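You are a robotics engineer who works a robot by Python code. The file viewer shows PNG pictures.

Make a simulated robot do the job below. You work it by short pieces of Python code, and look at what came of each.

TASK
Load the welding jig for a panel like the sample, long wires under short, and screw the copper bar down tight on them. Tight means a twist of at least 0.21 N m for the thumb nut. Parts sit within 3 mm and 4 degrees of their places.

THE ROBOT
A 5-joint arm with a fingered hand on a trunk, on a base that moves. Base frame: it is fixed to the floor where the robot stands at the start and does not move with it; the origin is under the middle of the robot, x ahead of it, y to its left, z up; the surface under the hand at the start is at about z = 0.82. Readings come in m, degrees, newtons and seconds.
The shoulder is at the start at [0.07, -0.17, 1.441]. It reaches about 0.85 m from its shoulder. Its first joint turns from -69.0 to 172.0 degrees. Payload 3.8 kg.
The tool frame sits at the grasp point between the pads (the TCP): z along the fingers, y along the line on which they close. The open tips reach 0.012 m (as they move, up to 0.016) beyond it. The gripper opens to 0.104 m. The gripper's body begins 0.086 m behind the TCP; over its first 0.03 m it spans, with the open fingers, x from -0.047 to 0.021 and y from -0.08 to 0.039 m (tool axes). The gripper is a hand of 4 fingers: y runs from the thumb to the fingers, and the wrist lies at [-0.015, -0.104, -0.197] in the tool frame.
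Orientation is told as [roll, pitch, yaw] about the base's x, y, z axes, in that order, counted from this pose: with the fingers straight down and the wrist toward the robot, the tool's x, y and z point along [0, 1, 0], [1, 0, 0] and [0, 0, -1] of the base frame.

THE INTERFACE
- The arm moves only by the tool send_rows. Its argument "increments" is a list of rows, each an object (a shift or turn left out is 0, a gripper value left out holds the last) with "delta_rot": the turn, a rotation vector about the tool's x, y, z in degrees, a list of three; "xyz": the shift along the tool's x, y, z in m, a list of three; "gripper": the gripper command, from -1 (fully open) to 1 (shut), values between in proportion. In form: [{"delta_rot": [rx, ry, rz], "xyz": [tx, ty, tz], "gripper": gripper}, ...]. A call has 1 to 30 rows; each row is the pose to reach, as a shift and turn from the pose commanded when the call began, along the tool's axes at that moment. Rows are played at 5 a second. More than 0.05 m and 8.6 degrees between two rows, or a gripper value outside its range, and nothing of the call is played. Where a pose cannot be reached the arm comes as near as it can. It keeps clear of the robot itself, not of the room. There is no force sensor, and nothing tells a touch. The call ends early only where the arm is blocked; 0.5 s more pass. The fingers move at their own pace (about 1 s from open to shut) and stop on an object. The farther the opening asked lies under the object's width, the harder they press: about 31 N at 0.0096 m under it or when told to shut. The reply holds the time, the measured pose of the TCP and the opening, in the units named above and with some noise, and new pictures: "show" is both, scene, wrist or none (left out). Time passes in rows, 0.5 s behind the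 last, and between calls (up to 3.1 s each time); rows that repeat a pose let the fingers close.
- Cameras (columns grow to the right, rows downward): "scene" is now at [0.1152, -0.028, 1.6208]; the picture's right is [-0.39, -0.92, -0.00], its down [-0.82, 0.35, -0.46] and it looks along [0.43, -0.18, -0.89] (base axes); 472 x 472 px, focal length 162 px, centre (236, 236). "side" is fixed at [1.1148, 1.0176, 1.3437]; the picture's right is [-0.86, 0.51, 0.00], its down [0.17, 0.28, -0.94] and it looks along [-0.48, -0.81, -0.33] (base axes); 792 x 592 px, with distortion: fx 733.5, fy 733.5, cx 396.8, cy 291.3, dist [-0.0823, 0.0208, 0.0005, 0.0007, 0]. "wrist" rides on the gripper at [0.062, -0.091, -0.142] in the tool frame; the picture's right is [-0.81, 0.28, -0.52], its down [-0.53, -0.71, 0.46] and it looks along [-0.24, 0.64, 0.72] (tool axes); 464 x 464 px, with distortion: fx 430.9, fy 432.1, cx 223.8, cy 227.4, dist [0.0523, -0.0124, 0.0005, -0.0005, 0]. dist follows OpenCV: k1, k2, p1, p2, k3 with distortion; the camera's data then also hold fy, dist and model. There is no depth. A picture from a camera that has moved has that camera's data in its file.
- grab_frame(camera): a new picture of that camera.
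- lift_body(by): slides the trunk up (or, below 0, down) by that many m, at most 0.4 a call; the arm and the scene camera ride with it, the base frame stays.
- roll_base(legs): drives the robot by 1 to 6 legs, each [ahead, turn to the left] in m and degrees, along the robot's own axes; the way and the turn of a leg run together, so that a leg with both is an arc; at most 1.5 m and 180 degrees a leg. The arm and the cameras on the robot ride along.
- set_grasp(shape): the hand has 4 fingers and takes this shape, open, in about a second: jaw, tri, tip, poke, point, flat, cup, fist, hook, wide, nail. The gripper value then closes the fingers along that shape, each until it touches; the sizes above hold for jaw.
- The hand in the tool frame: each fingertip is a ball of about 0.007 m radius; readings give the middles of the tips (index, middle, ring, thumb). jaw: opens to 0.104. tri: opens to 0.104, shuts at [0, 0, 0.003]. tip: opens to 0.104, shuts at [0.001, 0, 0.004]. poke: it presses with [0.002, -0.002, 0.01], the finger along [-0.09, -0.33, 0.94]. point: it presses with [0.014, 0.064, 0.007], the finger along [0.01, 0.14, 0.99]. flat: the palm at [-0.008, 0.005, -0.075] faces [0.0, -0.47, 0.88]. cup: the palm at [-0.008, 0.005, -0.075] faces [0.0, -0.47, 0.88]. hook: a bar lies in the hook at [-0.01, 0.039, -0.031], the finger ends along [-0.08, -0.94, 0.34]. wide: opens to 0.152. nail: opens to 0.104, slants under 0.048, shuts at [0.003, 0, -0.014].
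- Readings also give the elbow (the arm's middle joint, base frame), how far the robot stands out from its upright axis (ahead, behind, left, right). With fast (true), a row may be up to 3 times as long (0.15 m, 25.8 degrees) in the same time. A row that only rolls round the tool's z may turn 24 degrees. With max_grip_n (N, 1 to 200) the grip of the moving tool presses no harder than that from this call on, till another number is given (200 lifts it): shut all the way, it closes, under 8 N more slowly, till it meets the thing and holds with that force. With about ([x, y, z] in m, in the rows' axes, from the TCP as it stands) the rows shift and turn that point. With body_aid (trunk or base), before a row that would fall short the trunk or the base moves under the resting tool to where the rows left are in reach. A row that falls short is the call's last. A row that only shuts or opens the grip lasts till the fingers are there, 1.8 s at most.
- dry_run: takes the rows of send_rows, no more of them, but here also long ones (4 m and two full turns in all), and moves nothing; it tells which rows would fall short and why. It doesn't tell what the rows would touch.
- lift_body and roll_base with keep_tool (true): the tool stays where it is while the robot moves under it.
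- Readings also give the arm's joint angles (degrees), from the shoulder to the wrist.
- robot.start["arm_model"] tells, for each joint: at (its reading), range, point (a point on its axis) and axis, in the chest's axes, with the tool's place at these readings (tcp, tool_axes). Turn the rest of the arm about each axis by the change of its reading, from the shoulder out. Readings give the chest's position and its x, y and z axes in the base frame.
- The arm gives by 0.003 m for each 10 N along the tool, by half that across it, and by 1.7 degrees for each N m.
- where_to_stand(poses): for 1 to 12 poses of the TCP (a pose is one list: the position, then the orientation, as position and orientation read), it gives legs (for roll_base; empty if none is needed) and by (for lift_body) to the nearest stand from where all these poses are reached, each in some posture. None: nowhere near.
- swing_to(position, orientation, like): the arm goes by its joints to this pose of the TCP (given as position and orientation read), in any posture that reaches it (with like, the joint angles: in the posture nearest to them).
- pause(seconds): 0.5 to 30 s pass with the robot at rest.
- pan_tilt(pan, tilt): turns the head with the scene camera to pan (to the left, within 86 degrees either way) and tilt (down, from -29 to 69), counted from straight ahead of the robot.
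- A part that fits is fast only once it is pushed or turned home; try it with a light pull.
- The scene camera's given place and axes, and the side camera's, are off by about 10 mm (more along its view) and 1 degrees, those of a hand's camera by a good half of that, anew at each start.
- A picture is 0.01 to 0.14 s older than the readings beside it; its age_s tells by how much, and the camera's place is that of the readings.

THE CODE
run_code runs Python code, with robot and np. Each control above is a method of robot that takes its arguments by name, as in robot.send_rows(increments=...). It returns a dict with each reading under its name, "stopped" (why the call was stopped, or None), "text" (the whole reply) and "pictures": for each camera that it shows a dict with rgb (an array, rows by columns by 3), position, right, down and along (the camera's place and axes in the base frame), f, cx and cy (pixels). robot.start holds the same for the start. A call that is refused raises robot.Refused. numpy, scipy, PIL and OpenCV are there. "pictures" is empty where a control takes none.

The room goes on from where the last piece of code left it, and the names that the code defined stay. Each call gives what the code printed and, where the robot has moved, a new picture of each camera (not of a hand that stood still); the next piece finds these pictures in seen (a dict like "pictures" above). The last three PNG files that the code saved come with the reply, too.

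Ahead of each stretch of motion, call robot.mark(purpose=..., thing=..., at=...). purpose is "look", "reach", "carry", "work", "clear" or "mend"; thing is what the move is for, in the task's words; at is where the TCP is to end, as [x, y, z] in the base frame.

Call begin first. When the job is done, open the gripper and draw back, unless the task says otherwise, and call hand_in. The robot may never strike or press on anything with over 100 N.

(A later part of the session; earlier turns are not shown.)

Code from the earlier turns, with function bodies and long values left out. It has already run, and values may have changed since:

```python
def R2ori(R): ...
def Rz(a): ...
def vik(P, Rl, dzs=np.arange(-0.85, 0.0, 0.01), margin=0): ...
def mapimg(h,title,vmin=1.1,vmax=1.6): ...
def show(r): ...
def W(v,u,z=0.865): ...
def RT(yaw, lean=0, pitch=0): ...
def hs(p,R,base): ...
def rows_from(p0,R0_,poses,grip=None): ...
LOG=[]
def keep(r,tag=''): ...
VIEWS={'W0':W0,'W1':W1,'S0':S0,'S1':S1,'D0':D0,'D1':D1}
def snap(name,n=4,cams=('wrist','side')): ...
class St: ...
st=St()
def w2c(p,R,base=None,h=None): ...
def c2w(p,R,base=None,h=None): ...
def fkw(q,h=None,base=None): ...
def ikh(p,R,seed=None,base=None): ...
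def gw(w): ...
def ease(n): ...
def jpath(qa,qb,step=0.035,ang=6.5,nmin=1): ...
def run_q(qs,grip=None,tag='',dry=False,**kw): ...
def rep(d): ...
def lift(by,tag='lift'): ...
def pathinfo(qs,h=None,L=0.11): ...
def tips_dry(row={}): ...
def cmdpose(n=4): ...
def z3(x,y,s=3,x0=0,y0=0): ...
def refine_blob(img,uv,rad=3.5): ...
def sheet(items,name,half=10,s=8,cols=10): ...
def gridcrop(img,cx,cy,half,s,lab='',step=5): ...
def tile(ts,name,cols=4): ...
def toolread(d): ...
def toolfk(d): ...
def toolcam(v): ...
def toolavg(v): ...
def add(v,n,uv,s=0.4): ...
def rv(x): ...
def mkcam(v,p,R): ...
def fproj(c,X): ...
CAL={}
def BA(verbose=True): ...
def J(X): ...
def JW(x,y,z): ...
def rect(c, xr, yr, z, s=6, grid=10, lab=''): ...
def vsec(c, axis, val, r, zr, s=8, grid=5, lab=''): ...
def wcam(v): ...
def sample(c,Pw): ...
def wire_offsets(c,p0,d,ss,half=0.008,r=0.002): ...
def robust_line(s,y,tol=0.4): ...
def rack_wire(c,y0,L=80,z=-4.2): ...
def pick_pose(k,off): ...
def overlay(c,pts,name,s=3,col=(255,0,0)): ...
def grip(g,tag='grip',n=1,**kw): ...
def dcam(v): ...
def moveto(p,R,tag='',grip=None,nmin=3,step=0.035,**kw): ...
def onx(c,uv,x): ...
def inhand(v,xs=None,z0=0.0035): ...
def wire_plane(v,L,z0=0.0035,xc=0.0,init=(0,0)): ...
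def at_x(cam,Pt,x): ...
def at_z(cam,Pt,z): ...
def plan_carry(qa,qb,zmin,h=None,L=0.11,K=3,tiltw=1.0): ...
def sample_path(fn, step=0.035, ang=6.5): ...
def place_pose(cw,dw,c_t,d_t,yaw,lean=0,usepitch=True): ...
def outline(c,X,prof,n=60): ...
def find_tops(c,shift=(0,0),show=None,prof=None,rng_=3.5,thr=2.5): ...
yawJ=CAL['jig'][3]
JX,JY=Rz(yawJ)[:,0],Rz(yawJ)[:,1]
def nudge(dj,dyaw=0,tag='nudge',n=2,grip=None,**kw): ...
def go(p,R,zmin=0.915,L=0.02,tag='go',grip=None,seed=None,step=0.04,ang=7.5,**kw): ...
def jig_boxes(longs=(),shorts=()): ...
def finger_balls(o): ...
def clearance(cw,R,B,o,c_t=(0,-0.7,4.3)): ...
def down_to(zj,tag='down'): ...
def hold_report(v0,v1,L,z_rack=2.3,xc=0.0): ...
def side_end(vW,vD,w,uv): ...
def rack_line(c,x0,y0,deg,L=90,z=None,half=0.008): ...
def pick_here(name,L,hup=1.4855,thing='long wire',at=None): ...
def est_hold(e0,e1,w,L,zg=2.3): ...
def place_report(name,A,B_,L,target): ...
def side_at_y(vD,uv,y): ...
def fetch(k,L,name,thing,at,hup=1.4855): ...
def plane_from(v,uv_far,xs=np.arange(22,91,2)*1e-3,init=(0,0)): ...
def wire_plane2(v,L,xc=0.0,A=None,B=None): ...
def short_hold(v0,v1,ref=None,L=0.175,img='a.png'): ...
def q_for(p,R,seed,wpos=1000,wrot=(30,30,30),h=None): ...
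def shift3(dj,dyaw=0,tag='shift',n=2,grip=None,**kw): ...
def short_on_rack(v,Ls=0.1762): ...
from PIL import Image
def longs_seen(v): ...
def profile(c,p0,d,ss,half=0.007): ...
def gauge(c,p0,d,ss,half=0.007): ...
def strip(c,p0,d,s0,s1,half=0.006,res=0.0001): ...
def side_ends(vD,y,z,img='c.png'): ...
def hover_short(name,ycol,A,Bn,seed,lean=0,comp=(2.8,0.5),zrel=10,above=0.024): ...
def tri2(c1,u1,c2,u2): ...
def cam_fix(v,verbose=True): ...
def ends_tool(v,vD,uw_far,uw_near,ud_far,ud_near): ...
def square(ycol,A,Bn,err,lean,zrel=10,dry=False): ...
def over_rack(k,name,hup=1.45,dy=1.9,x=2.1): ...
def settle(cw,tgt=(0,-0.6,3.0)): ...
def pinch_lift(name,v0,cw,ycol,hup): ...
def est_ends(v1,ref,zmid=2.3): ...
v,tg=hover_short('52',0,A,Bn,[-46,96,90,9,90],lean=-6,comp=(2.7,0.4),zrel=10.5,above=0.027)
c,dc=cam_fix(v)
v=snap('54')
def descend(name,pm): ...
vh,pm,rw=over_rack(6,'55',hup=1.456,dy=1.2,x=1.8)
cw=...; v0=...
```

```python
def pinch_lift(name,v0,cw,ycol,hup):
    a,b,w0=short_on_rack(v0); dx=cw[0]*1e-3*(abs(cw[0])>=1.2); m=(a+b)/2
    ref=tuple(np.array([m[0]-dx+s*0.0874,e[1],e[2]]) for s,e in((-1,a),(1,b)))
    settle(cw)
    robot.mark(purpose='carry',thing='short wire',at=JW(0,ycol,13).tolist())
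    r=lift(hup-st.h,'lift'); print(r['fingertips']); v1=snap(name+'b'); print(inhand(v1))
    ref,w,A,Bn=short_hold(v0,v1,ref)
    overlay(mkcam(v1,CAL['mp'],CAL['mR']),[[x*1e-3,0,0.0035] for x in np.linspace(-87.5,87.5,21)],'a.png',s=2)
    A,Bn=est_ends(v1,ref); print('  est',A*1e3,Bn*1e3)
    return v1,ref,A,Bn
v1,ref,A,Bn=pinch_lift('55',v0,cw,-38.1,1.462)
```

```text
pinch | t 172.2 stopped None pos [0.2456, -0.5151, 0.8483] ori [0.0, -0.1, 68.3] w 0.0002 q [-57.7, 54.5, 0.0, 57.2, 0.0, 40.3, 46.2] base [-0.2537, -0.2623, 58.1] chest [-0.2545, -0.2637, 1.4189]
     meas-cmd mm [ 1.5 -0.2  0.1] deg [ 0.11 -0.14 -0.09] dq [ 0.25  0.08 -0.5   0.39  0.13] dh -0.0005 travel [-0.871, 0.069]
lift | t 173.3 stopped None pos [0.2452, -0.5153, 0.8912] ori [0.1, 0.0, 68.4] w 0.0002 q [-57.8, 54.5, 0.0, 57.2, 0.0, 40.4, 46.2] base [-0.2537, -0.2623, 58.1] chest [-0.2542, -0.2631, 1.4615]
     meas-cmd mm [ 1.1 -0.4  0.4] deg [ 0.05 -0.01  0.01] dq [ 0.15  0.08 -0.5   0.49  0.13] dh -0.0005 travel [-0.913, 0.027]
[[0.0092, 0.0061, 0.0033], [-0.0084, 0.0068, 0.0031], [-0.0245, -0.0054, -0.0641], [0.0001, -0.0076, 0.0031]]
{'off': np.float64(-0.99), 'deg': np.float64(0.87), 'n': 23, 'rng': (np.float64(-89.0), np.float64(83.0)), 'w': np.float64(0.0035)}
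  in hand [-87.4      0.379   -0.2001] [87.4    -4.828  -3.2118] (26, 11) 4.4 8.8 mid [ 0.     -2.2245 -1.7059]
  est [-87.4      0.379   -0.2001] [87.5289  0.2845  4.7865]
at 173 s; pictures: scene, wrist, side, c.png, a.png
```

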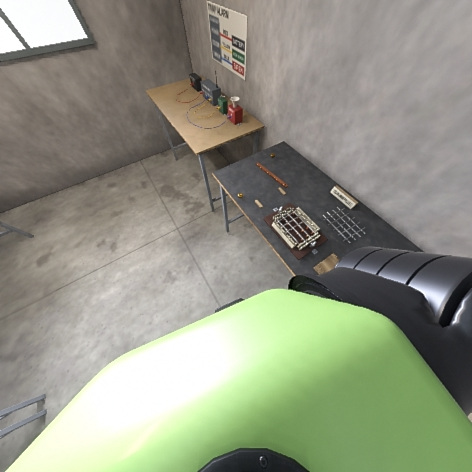

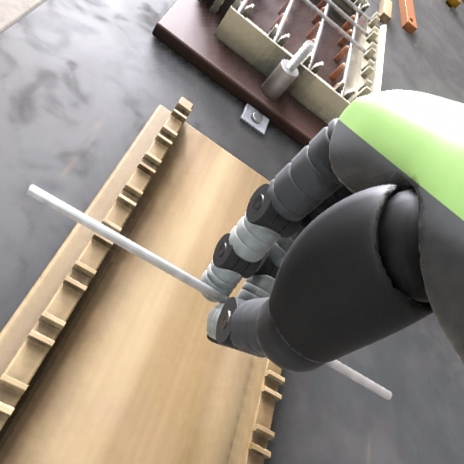

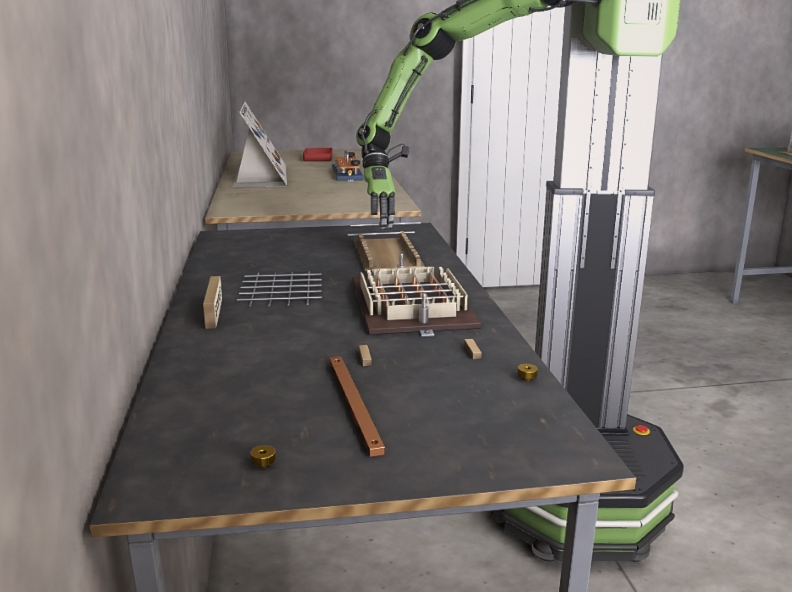

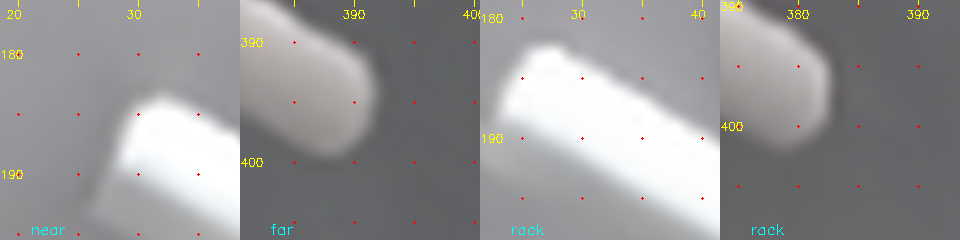

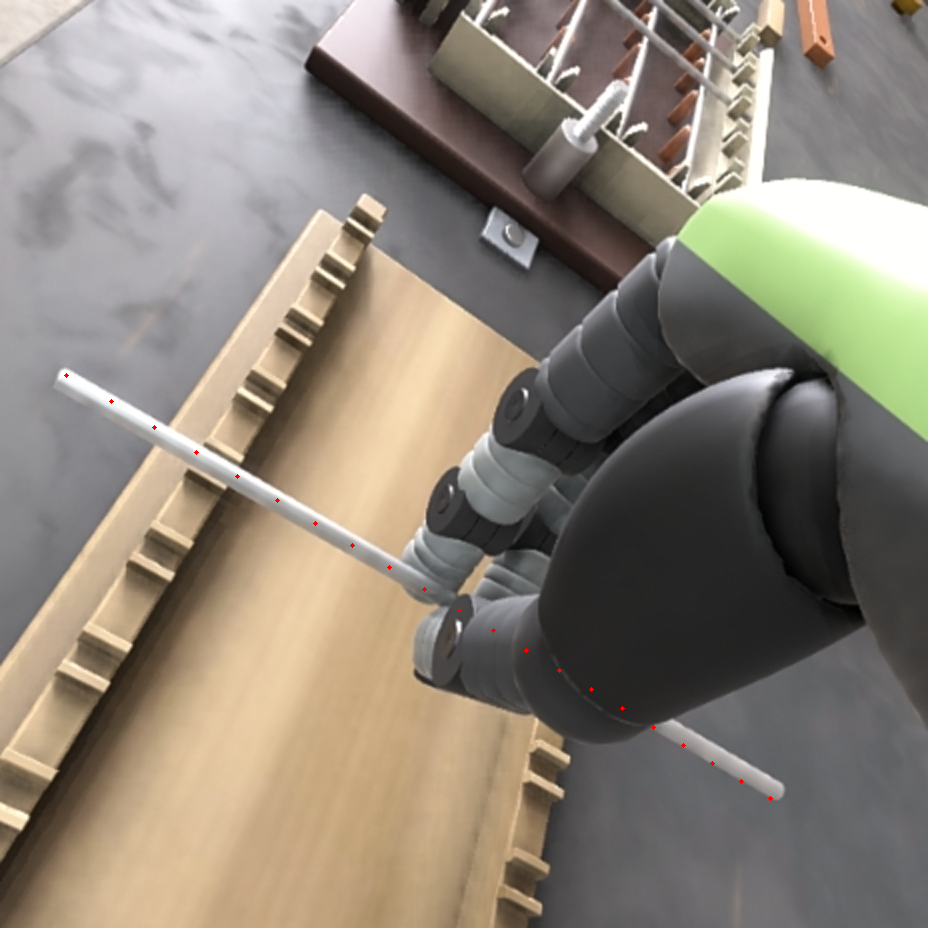

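```python
A=np.array([-87.4,0.6,0.2])*1e-3; Bn=np.array([87.4,-3.3,-0.6])*1e-3
v,tg=hover_short('56',-38.1,A,Bn,[-48,90,90,7,82],lean=-3,comp=(1.9,-0.2),zrel=11,above=0.027)
w=wire_plane2(v,0.175); uf=fproj(w['cam'],w['far'])[0]; un=fproj(w['cam'],w['near'])[0]; print(uf,un)
tile([gridcrop(v['rgb'],*u,10,12,k) for u,k in((uf,'far'),((28,190),'near'))],'c.png',2)
```

```text
rows 13 min z 0.8998 end [ 0.4183 -0.0516  1.0273] h 1.2971 q [-50.  90.  92.   4.  83.]
carry | t 176.4 stopped None pos [0.3707, -0.2026, 1.0263] ori [0.1, -2.8, 67.5] w 0.0 q [-50.6, 90.3, 0.0, 91.3, 0.0, 4.7, 83.3] base [-0.2537, -0.2623, 58.1] chest [-0.2548, -0.2637, 1.459]
     meas-cmd mm [ 2.2  1.9 -1. ] deg [-0.07  0.35  0.26] dq [-0.22  0.69 -0.44  0.78  0.75] dh -0.003 travel [-0.913, 0.027]
lower | t 178.5 stopped None pos [0.3689, -0.2047, 0.8902] ori [0.0, -2.8, 67.5] w 0.0 q [-50.5, 90.1, 0.0, 91.2, 0.0, 4.7, 83.0] base [-0.2537, -0.2623, 58.1] chest [-0.2554, -0.2634, 1.3239]
     meas-cmd mm [ 0.4 -0.2  0.8] deg [-0.11  0.26  0.26] dq [-0.12  0.49 -0.54  0.78  0.45] dh -0.0002 travel [-0.775, 0.165]
  tcp [[  1.6835 -36.6511  38.7208]] tracked [[  1.931  -36.9417  37.871 ]] ends [[ 89.08   -37.6455  38.5645]] [[-85.7629 -38.3728  39.1425]]
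   {'off': np.float64(-0.72), 'deg': np.float64(1.55), 'n': 24, 'rng': (np.float64(-83.0), np.float64(86.0)), 'w': np.float64(0.00425)} [(-57.15, -0.1, 39, [-1.0, -0.0, -0.03]), (-19.05, -0.05, 37, [-0.97, -0.0, -0.24]), (19.05, -0.4, 15, [-0.9, -0.0, -0.43]), (57.15, -1.2, 11, [-0.82, -0.0, -0.57])]
  expected side px [[365.8, 267.6], [450.3, 264.3]]
[380.6327 388.7057] [ 21.5301 186.3023]
at 178 s; pictures: scene, wrist, side, a.png, b.png, c.png
```

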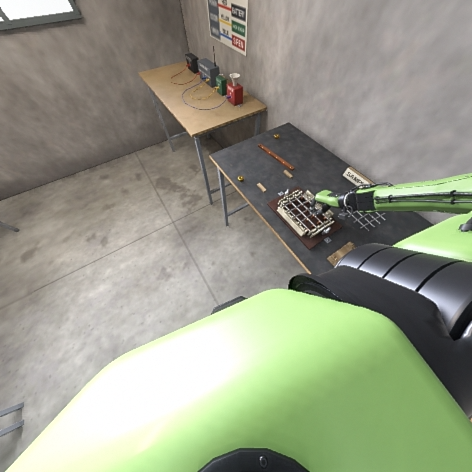

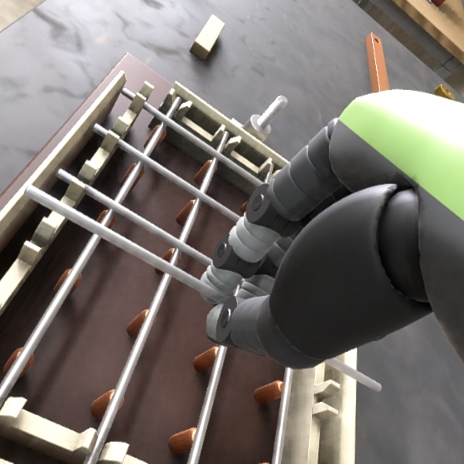

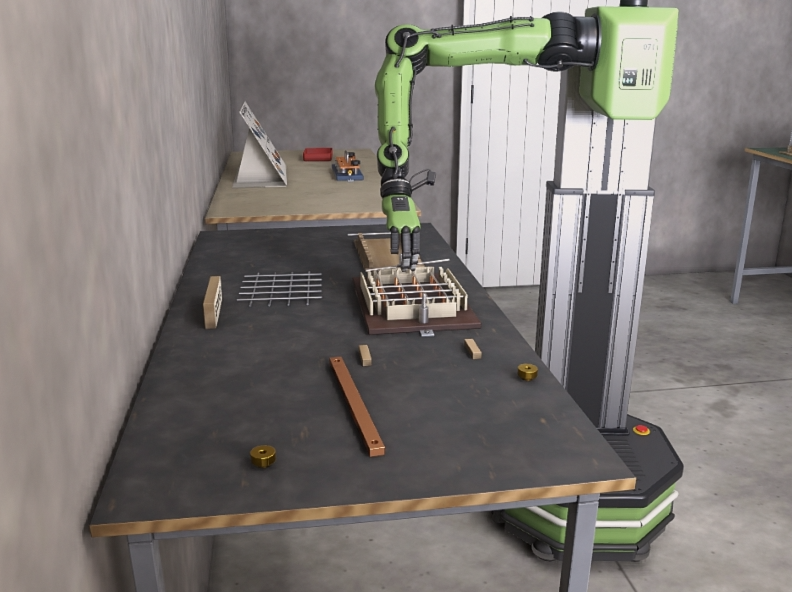

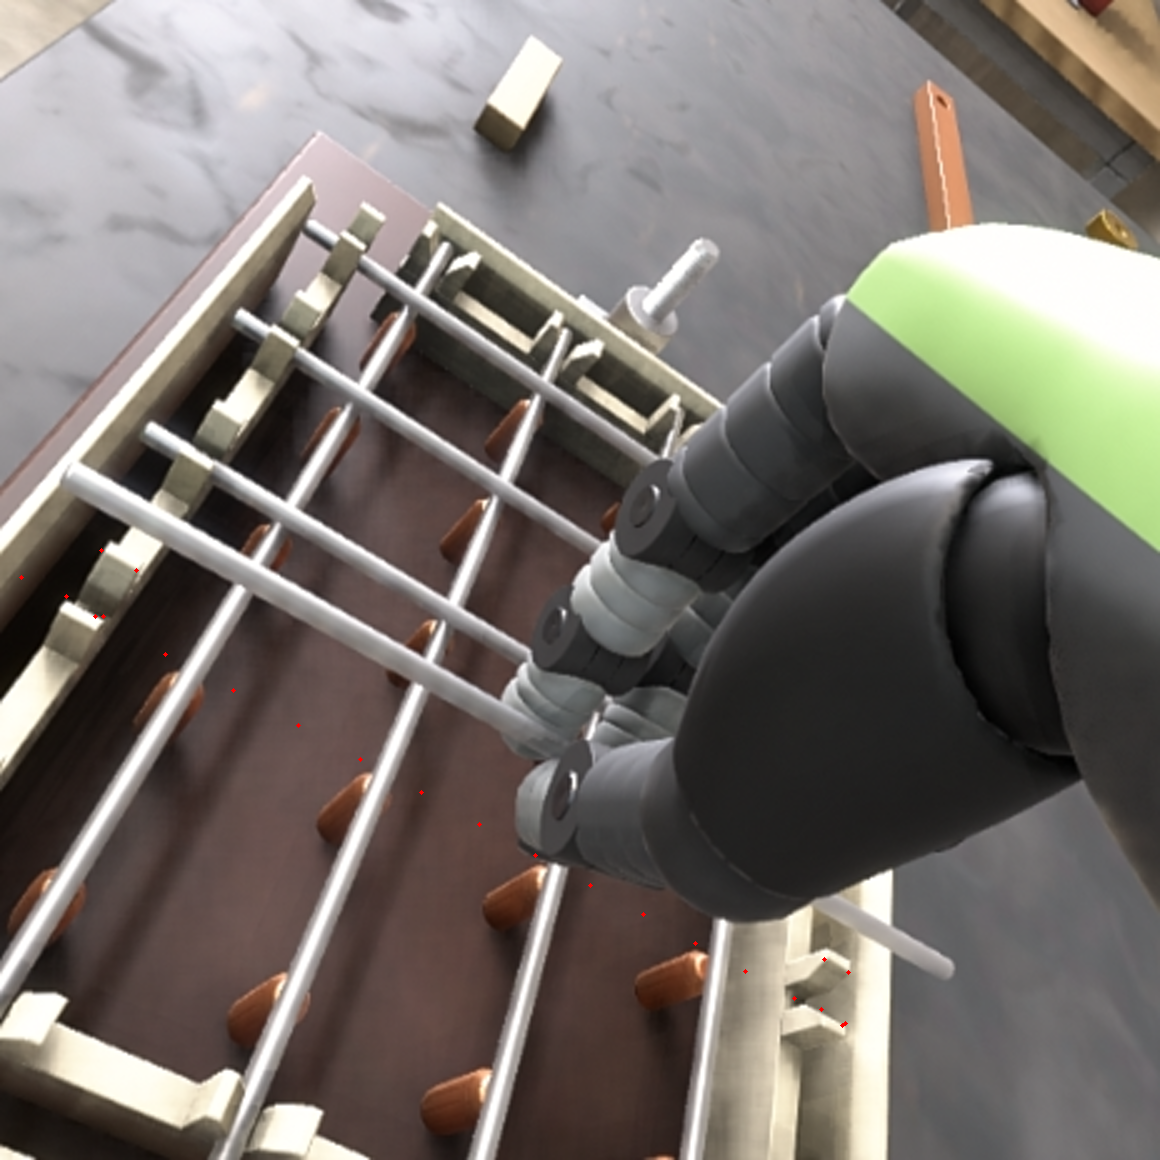

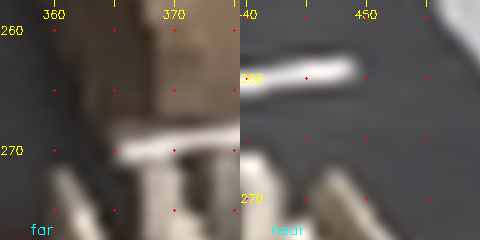

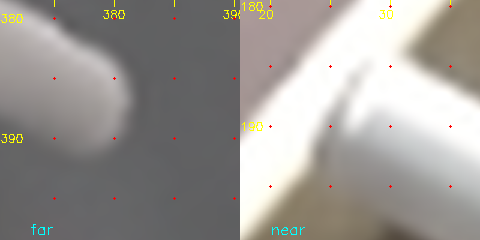

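```python
A3,B3,err=ends_tool(v,VIEWS['D56'],(380.4,387.7),(26.3,189.3),(365.4,270.3),(449.0,259.1)); print(Rz(yawJ).T@err*1e3)
for lean in(-3,-10,-15,-20): 
    print(lean); square(-38.1,A3,B3,err,lean,zrel=11.5,dry=True)
    p,R=place_pose(JW(0,-38.1,11.5),JX,(A3+B3)/2,B3-A3,yawJ+90,lean); print([[round(float(clearance((0,-38.1,z),R,jig_boxes((-57.15,-19.05,19.05,57.15),(76.2,38.1,0)),o,(A3+B3)*500)),1) for o in(0,4.5)] for z in(10,11.5,13)])
```

```text
cam shift x,z [-0.02 -1.26]
  end [[ 89.096  -32.1167  31.3955]] [0.19, 0.19] [-87.3369   5.8283   6.372 ]
  end [[-85.4487 -44.1951  44.2874]] [0.3, 0.3] [86.9548 -8.7894 -7.2903]
[-0.2708  0.2906 -0.4146]
-3
  q [-49.6  87.9  96.2  -5.9  81.2] above 0.0217
[[1.2, 0.9], [1.8, 1.6], [2.6, 2.4]]
-10
  q [-43.   76.1  93.3  -2.2  70.3] above 0.0085
[[1.6, 1.6], [2.3, 2.5], [3.2, 3.5]]
-15
  q [-38.5  67.9  89.4   2.5  62.7] above -0.007
[[1.9, 2.3], [2.8, 3.2], [3.7, 4.3]]
-20
  q [-34.1  60.4  83.8   8.8  55.9] above -0.0256
[[2.3, 3.0], [3.2, 4.1], [4.3, 5.2]]
at 178 s; pictures: none, as the robot has not moved
```

```python
square(-38.1,A3,B3,err,-3,zrel=12)
v=snap('57'); c,dc=cam_fix(v); overlay(c,tg,'a.png',s=2); side_ends(VIEWS['D57'],-38.1,12,'b.png'); print(inhand(v))
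```

```text
q [-49.6  87.9  96.2  -5.9  81.2] above 0.0212
square | t 179.3 stopped None pos [0.3684, -0.2042, 0.8835] ori [-4.2, -3.0, 64.1] w 0.0 q [-49.9, 88.5, 0.0, 95.7, 0.0, -5.3, 81.5] base [-0.2537, -0.2623, 58.1] chest [-0.2548, -0.2635, 1.3224]
     meas-cmd mm [ 1.5 -0.4 -1.3] deg [-0.15  0.09  0.35] dq [-0.25  0.59 -0.47  0.64  0.35] dh -0.0017 travel [-0.775, 0.165]
lower | t 180.3 stopped None pos [0.3683, -0.2037, 0.8631] ori [-4.2, -3.0, 64.2] w 0.0 q [-49.8, 88.4, 0.0, 95.8, 0.0, -5.3, 81.4] base [-0.2537, -0.2623, 58.1] chest [-0.255, -0.2635, 1.3014]
     meas-cmd mm [ 1.4  0.1 -0.5] deg [-0.15  0.09  0.45] dq [-0.15  0.49 -0.37  0.64  0.25] dh -0.0014 travel [-0.754, 0.186]
  cam shift x,z [-1.    0.69]
  expected side px [[365.8, 278.4], [450.0, 274.9]]
{'off': np.float64(-6.55), 'deg': np.float64(6.06), 'n': 21, 'rng': (np.float64(26.000000000000004), np.float64(89.0)), 'w': np.float64(0.0045000000000000005)}
at 180 s; pictures: scene, wrist, side, a.png, b.png
```

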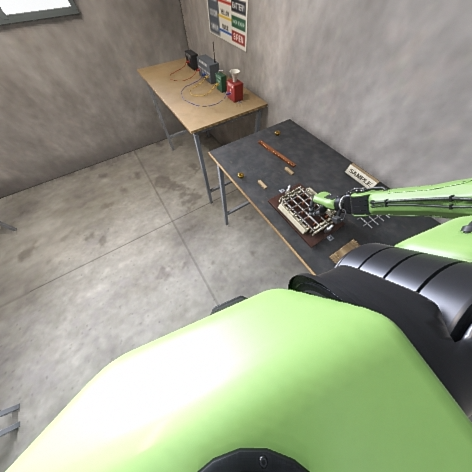

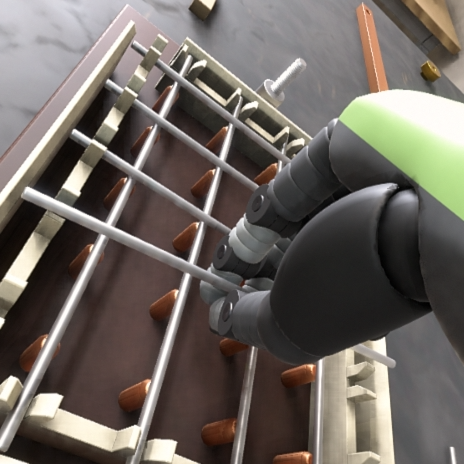

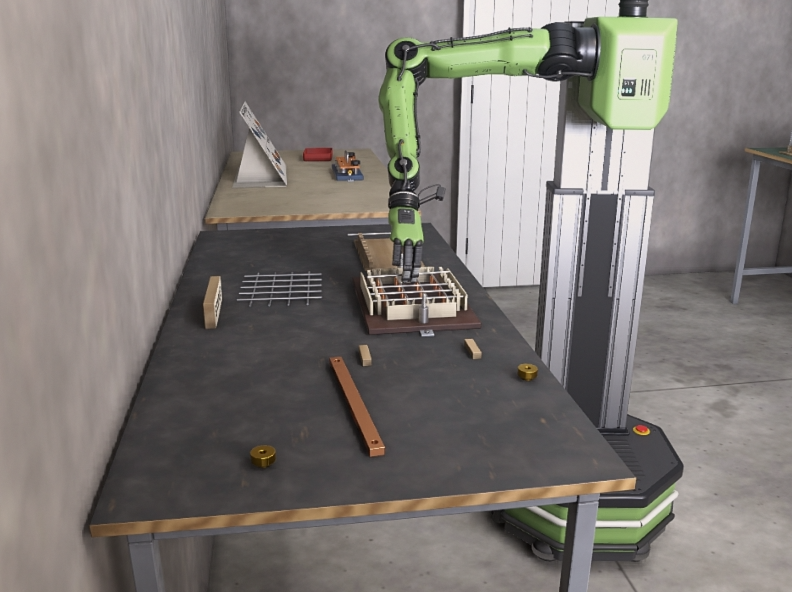

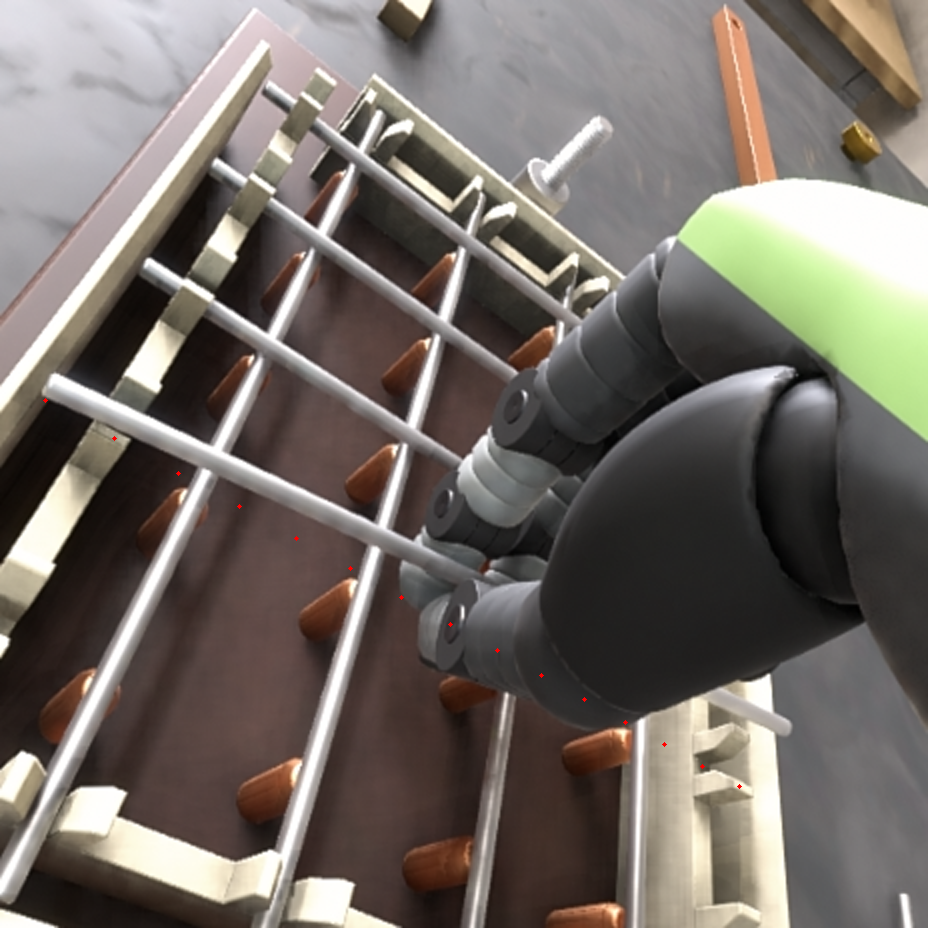

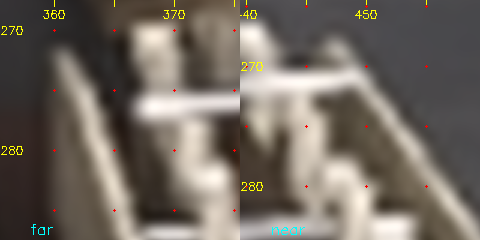

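```python
tile([gridcrop(v['rgb'],*u,10,12,k) for u,k in(((394,364),'far'),((24,194),'near'))]+[gridcrop(VIEWS['D57']['rgb'],*u,10,12,k) for u,k in(((368,276),'far'),((449,271),'near'))],'c.png',4)
A4,B4,err4=ends_tool(v,VIEWS['D57'],(395,364),(23,194),(366.8,276.7),(449.7,270.7)); print(Rz(yawJ).T@err4*1e3,np.linalg.norm(A4-B4))
print(LOG[-1]['fingertips'])
Image.fromarray(v['rgb'][200:400,150:350]).resize((1000,1000),Image.LANCZOS).save('a.png')
```

```text
cam shift x,z [-1.    0.69]
  end [[ 87.5672 -26.5939  20.2098]] [1.06, 1.06] [-87.3804  16.5227  -0.7773]
  end [[-87.788  -44.682   18.9734]] [0.32, 0.32] [ 85.593  -14.9244 -13.794 ]
[-0.7428  0.854   0.2032] 0.17628995159601596
[[0.0092, 0.003, 0.0029], [-0.0085, 0.0049, 0.0028], [-0.0245, -0.0054, -0.0641], [-0.0006, -0.0047, 0.0023]]
at 180 s; pictures: c.png, a.png
```

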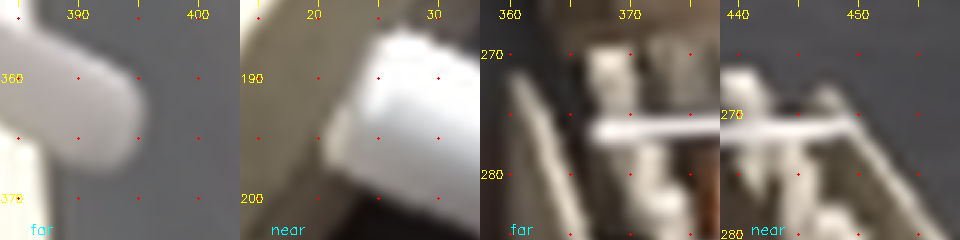

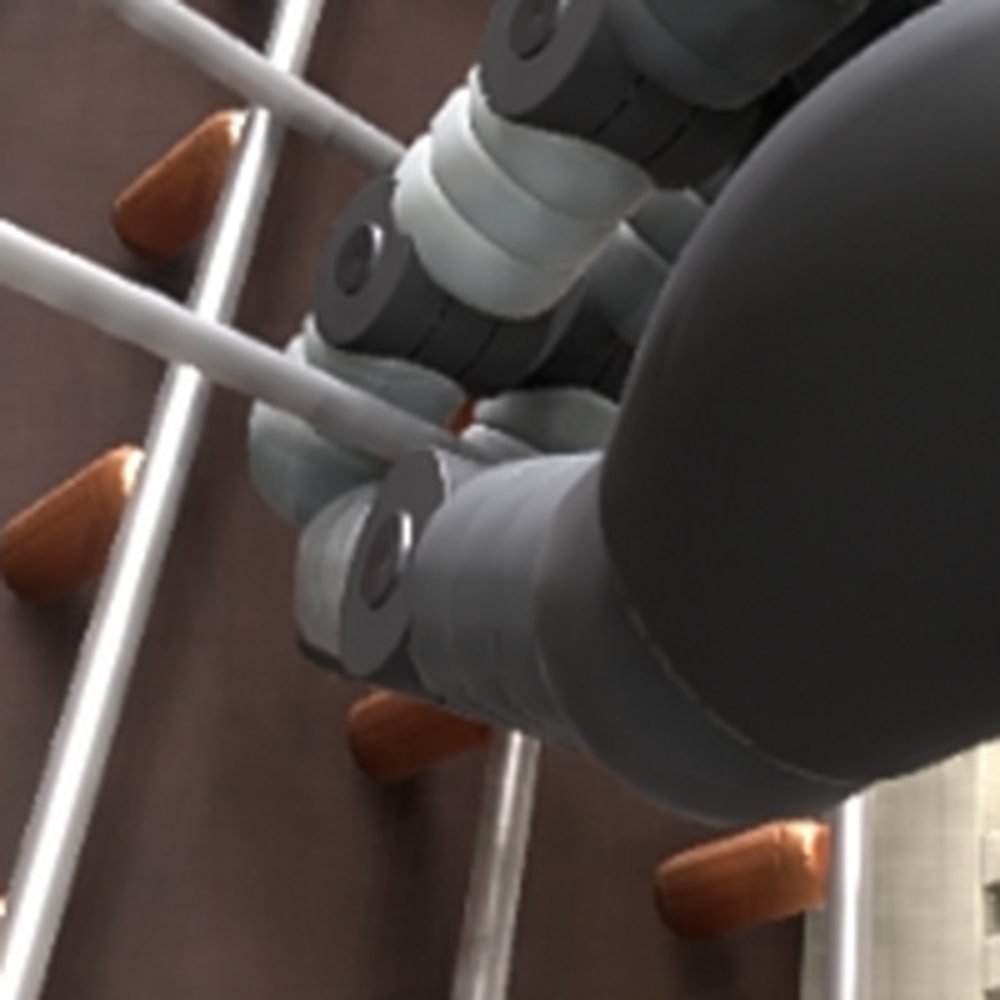

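```python
for lean in(-3,-1,0,2):
    square(-38.1,A4,B4,err4,lean,zrel=16.5,dry=True)
    p,R=place_pose(JW(0,-38.1,16.5),JX,(A4+B4)/2,B4-A4,yawJ+90,lean); print(lean,J(p),R2ori(R),[[round(float(clearance((0,-38.1,z),R,jig_boxes((-57.15,-19.05,19.05,57.15),(76.2,38.1,0)),o,(A4+B4)*500)),1) for o in(0,4.5)] for z in(15,16.5,18)])
```

```text
q [-49.5  86.9  97.9 -10.8  84.7] above 0.0006
-3 [[ -0.4815 -38.3904   9.1378]] [-3.6987 -3.3327 58.2406] [[0.6, -0.1], [0.9, 0.2], [1.4, 0.8]]
  q [-51.6  90.4  98.2 -11.4  88. ] above 0.0025
-1 [[ -0.4815 -38.6471   9.1525]] [-4.0561 -1.3649 58.2552] [[0.6, -0.2], [0.9, 0.1], [1.4, 0.7]]
  q [-52.7  92.2  98.3 -11.6  89.6] above 0.003
0 [[ -0.4815 -38.7753   9.1631]] [-4.2345 -0.3809 58.2579] [[0.6, -0.2], [0.8, 0.1], [1.3, 0.6]]
  q [-54.9  95.6  98.3 -11.9  92.8] above 0.0032
2 [[ -0.4815 -39.0309   9.1912]] [-4.5913  1.587  58.2542] [[0.6, -0.2], [0.8, -0.0], [1.3, 0.5]]
at 180 s; pictures: none, as the robot has not moved
```

```python
robot.mark(purpose='mend',thing='short wire',at=JW(0,-38.1,9).tolist())
lift(0.005,'raise')
p,R=place_pose(JW(0,-38.1,16.5),JX,(A4+B4)/2,B4-A4,yawJ+90,0); ha=moveto(p-err4*np.array([1,1,0]),R,'square',nmin=4); print(st.h-ha)
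v=snap('58'); c,dc=cam_fix(v); overlay(c,tg,'a.png',s=2); d=dcam(VIEWS['D58'])
tile([gridcrop(v['rgb'],*u,10,12,k) for u,k in(((394,364),'far'),((24,194),'near'))]+[gridcrop(VIEWS['D58']['rgb'],*u,10,12,k) for u,k in zip(fproj(d,[JW(87.5,-38.1,24),JW(-87.5,-38.1,24)]),('far','near'))],'c.png',4)
```

```text
raise | t 180.9 stopped None pos [0.3684, -0.2041, 0.8679] ori [-4.1, -3.1, 64.2] w 0.0 q [-49.8, 88.5, 0.0, 95.7, 0.0, -5.2, 81.5] base [-0.2537, -0.2623, 58.1] chest [-0.2551, -0.2639, 1.3055]
     meas-cmd mm [ 1.5 -0.3 -0.7] deg [-0.02  0.14  0.46] dq [-0.15  0.59 -0.47  0.74  0.35] dh -0.0023 travel [-0.759, 0.181]
square | t 182.2 stopped None pos [0.3671, -0.2051, 0.8675] ori [-4.5, -0.3, 58.4] w 0.0 q [-52.9, 92.7, 0.0, 98.0, 0.0, -11.4, 89.9] base [-0.2537, -0.2623, 58.1] chest [-0.2548, -0.2639, 1.3052]
     meas-cmd mm [ 1.1  1.3 -1. ] deg [-0.21 -0.18  0.14] dq [-0.23  0.53 -0.3   0.24  0.31] dh -0.0026 travel [-0.759, 0.181]
0.007764979349815571
  cam shift x,z [-0.86  0.78]
at 182 s; pictures: scene, wrist, side, a.png, c.png
```

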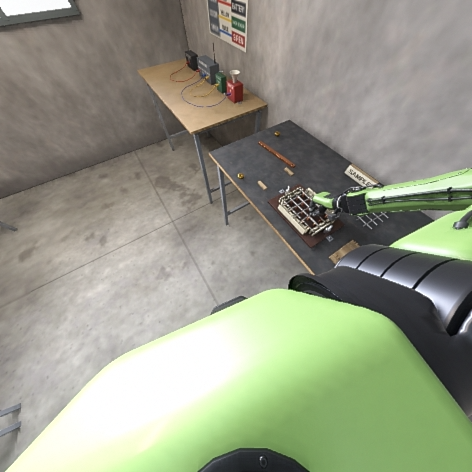

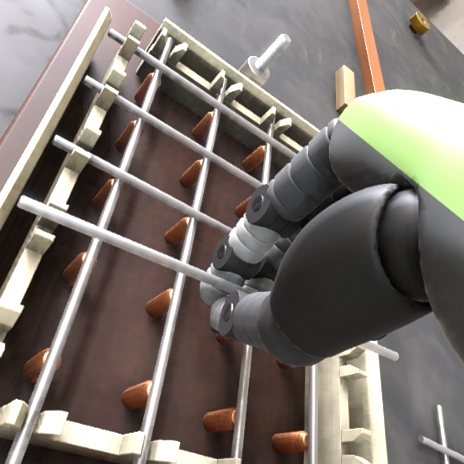

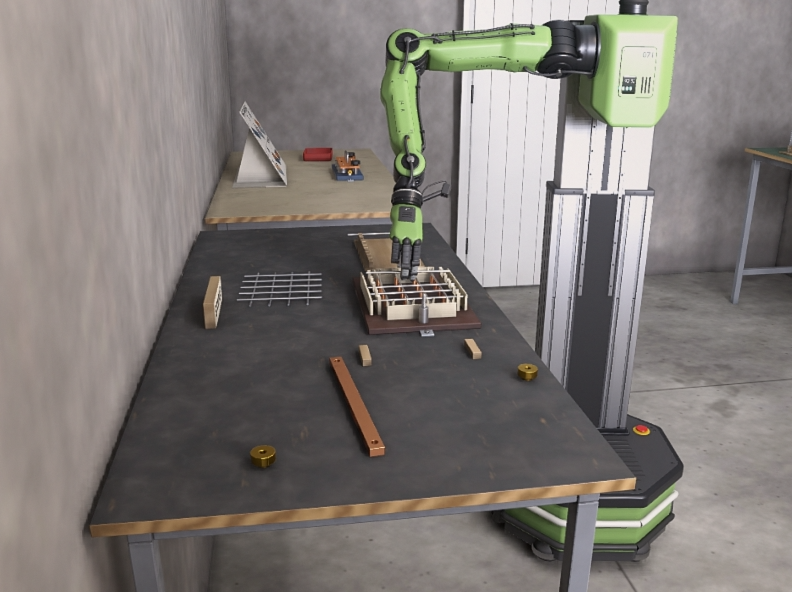

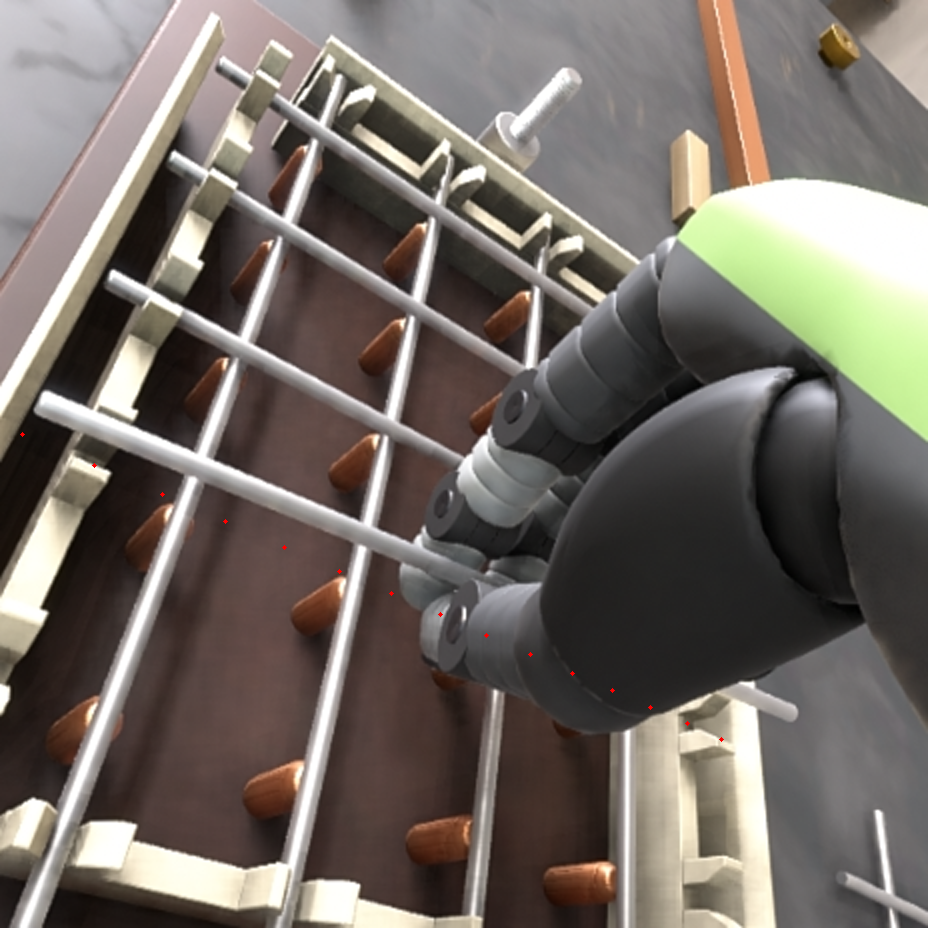

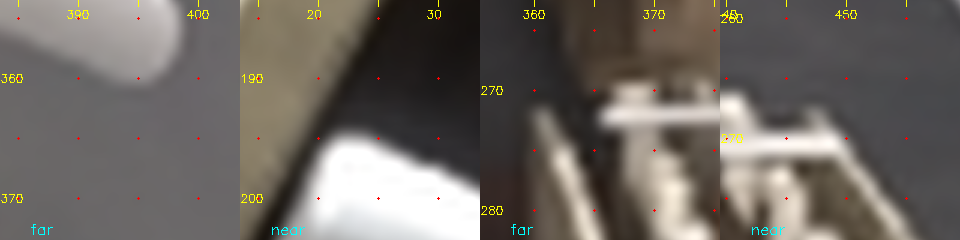

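```python
tile([gridcrop(v['rgb'],*u,10,12,k) for u,k in(((396,356),'far'),((20,201),'near'))],'c.png',2)
A5,B5,err5=ends_tool(v,VIEWS['D58'],(397.7,356.8),(18.7,200.8),(365.6,272.2),(449.3,270.6)); print(Rz(yawJ).T@err5*1e3,np.linalg.norm(A5-B5))
for y in(76.2,38.1,0):
    o=[k for k in wire_offsets(c,JW(0,y,6),JX,np.arange(-66,0,3)*1e-3,half=0.005) if k[2]>1.5]; print(y,np.median([k[1]*1e3 for k in o]))
```

```text
cam shift x,z [-0.86  0.78]
  end [[ 88.5563 -35.4602  26.5751]] [0.53, 0.53] [-87.124   19.2434  -3.2223]
  end [[-86.9169 -40.0678  20.806 ]] [0.73, 0.73] [ 84.7082 -16.2486 -10.9275]
[-0.3464  0.5325 -0.3902] 0.17562846867127452
76.2 0.9000000000000101
38.1 0.9000000000000101
0 0.75000000000001
at 182 s; pictures: c.png
```

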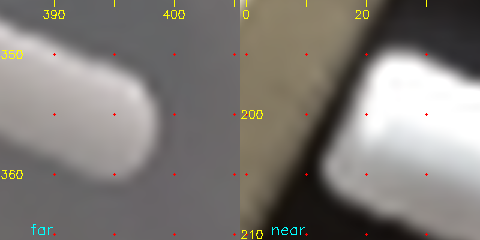

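```python
lift(-0.0075,'lower')
v=snap('59'); c,dc=cam_fix(v); overlay(c,tg,'a.png',s=2); d=dcam(VIEWS['D59'])
tile([gridcrop(v['rgb'],*u,10,12,k) for u,k in(((396,356),'far'),((20,201),'near'))]+[gridcrop(VIEWS['D59']['rgb'],*u,10,12,k) for u,k in zip(fproj(d,[JW(87.5,-38.1,16),JW(-87.5,-38.1,16)]),('far','near'))],'c.png',4)
```

```text
lower | t 182.8 stopped None pos [0.3668, -0.2059, 0.8597] ori [-4.4, -0.2, 58.6] w 0.0 q [-52.9, 92.7, 0.0, 98.0, 0.0, -11.4, 89.8] base [-0.2537, -0.2623, 58.1] chest [-0.2559, -0.2637, 1.2993]
     meas-cmd mm [ 0.8  0.5 -1.3] deg [-0.24 -0.05  0.34] dq [-0.23  0.53 -0.3   0.24  0.21] dh -0.001 travel [-0.752, 0.188]
  cam shift x,z [-0.28  1.01]
at 183 s; pictures: scene, wrist, side, a.png, c.png
```

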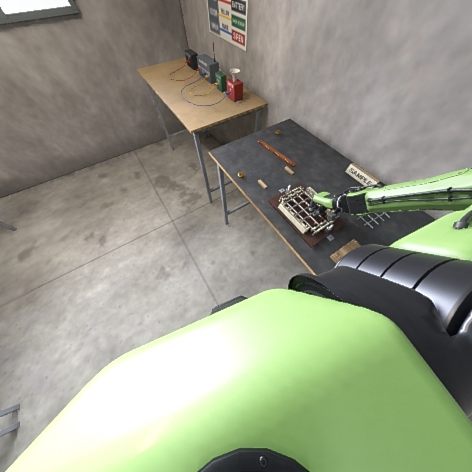

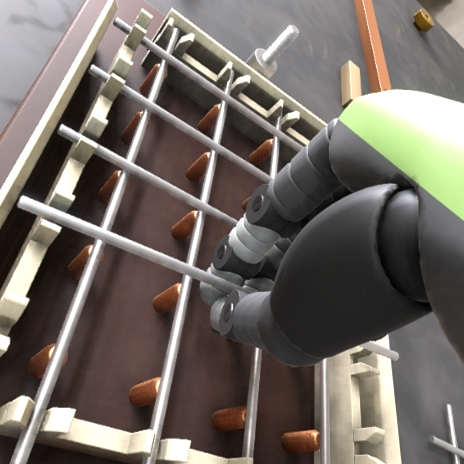

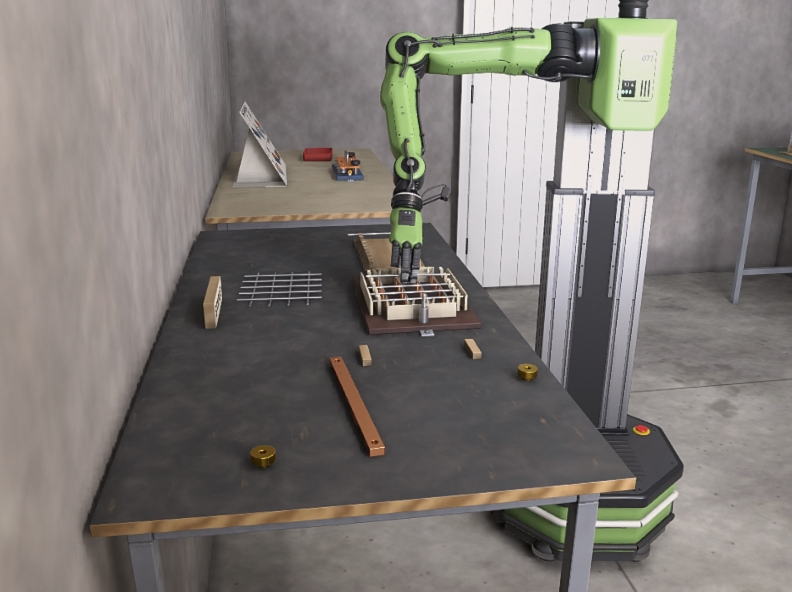

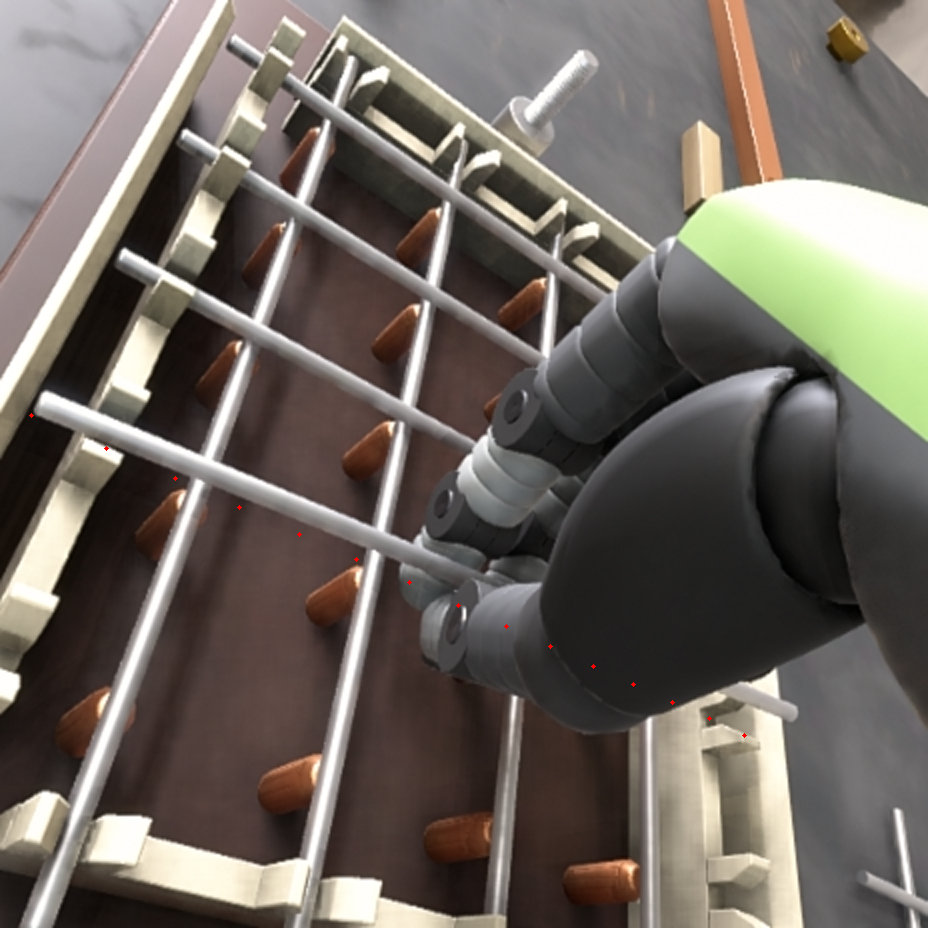

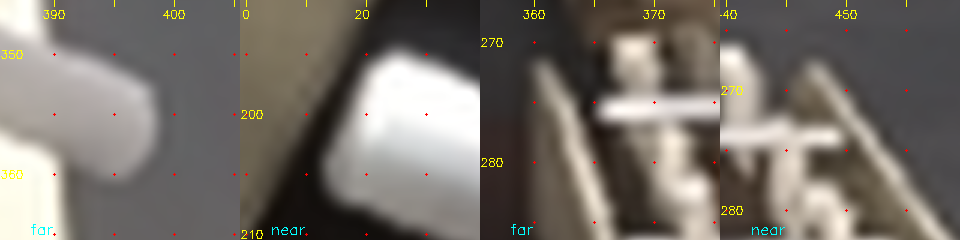

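```python
robot.mark(purpose='clear',thing='short wire',at=JW(0,-38.1,160).tolist())
grip(gw(0.012),'release'); v=snap('60'); overlay(cam_fix(v)[0],tg,'a.png',s=2); side_ends(VIEWS['D60'],-38.1,6,'b.png')
```

```text
release | t 184.1 stopped None pos [0.3663, -0.206, 0.8602] ori [-4.4, -0.2, 58.6] w 0.0108 q [-52.9, 92.7, 0.0, 98.0, 0.0, -11.4, 89.8] base [-0.2537, -0.2623, 58.1] chest [-0.2563, -0.2637, 1.2996]
     meas-cmd mm [ 0.3  0.4 -0.8] deg [-0.24 -0.05  0.34] dq [-0.23  0.53 -0.3   0.24  0.21] dh -0.0007 travel [-0.752, 0.188]
     tips [0.0092, 0.013, 0.0049] [0.0, -0.0144, 0.0026]
  cam shift x,z [-0.41  0.5 ]
  expected side px [[365.9, 281.2], [449.9, 277.7]]
at 184 s; pictures: scene, wrist, side, a.png, b.png
```

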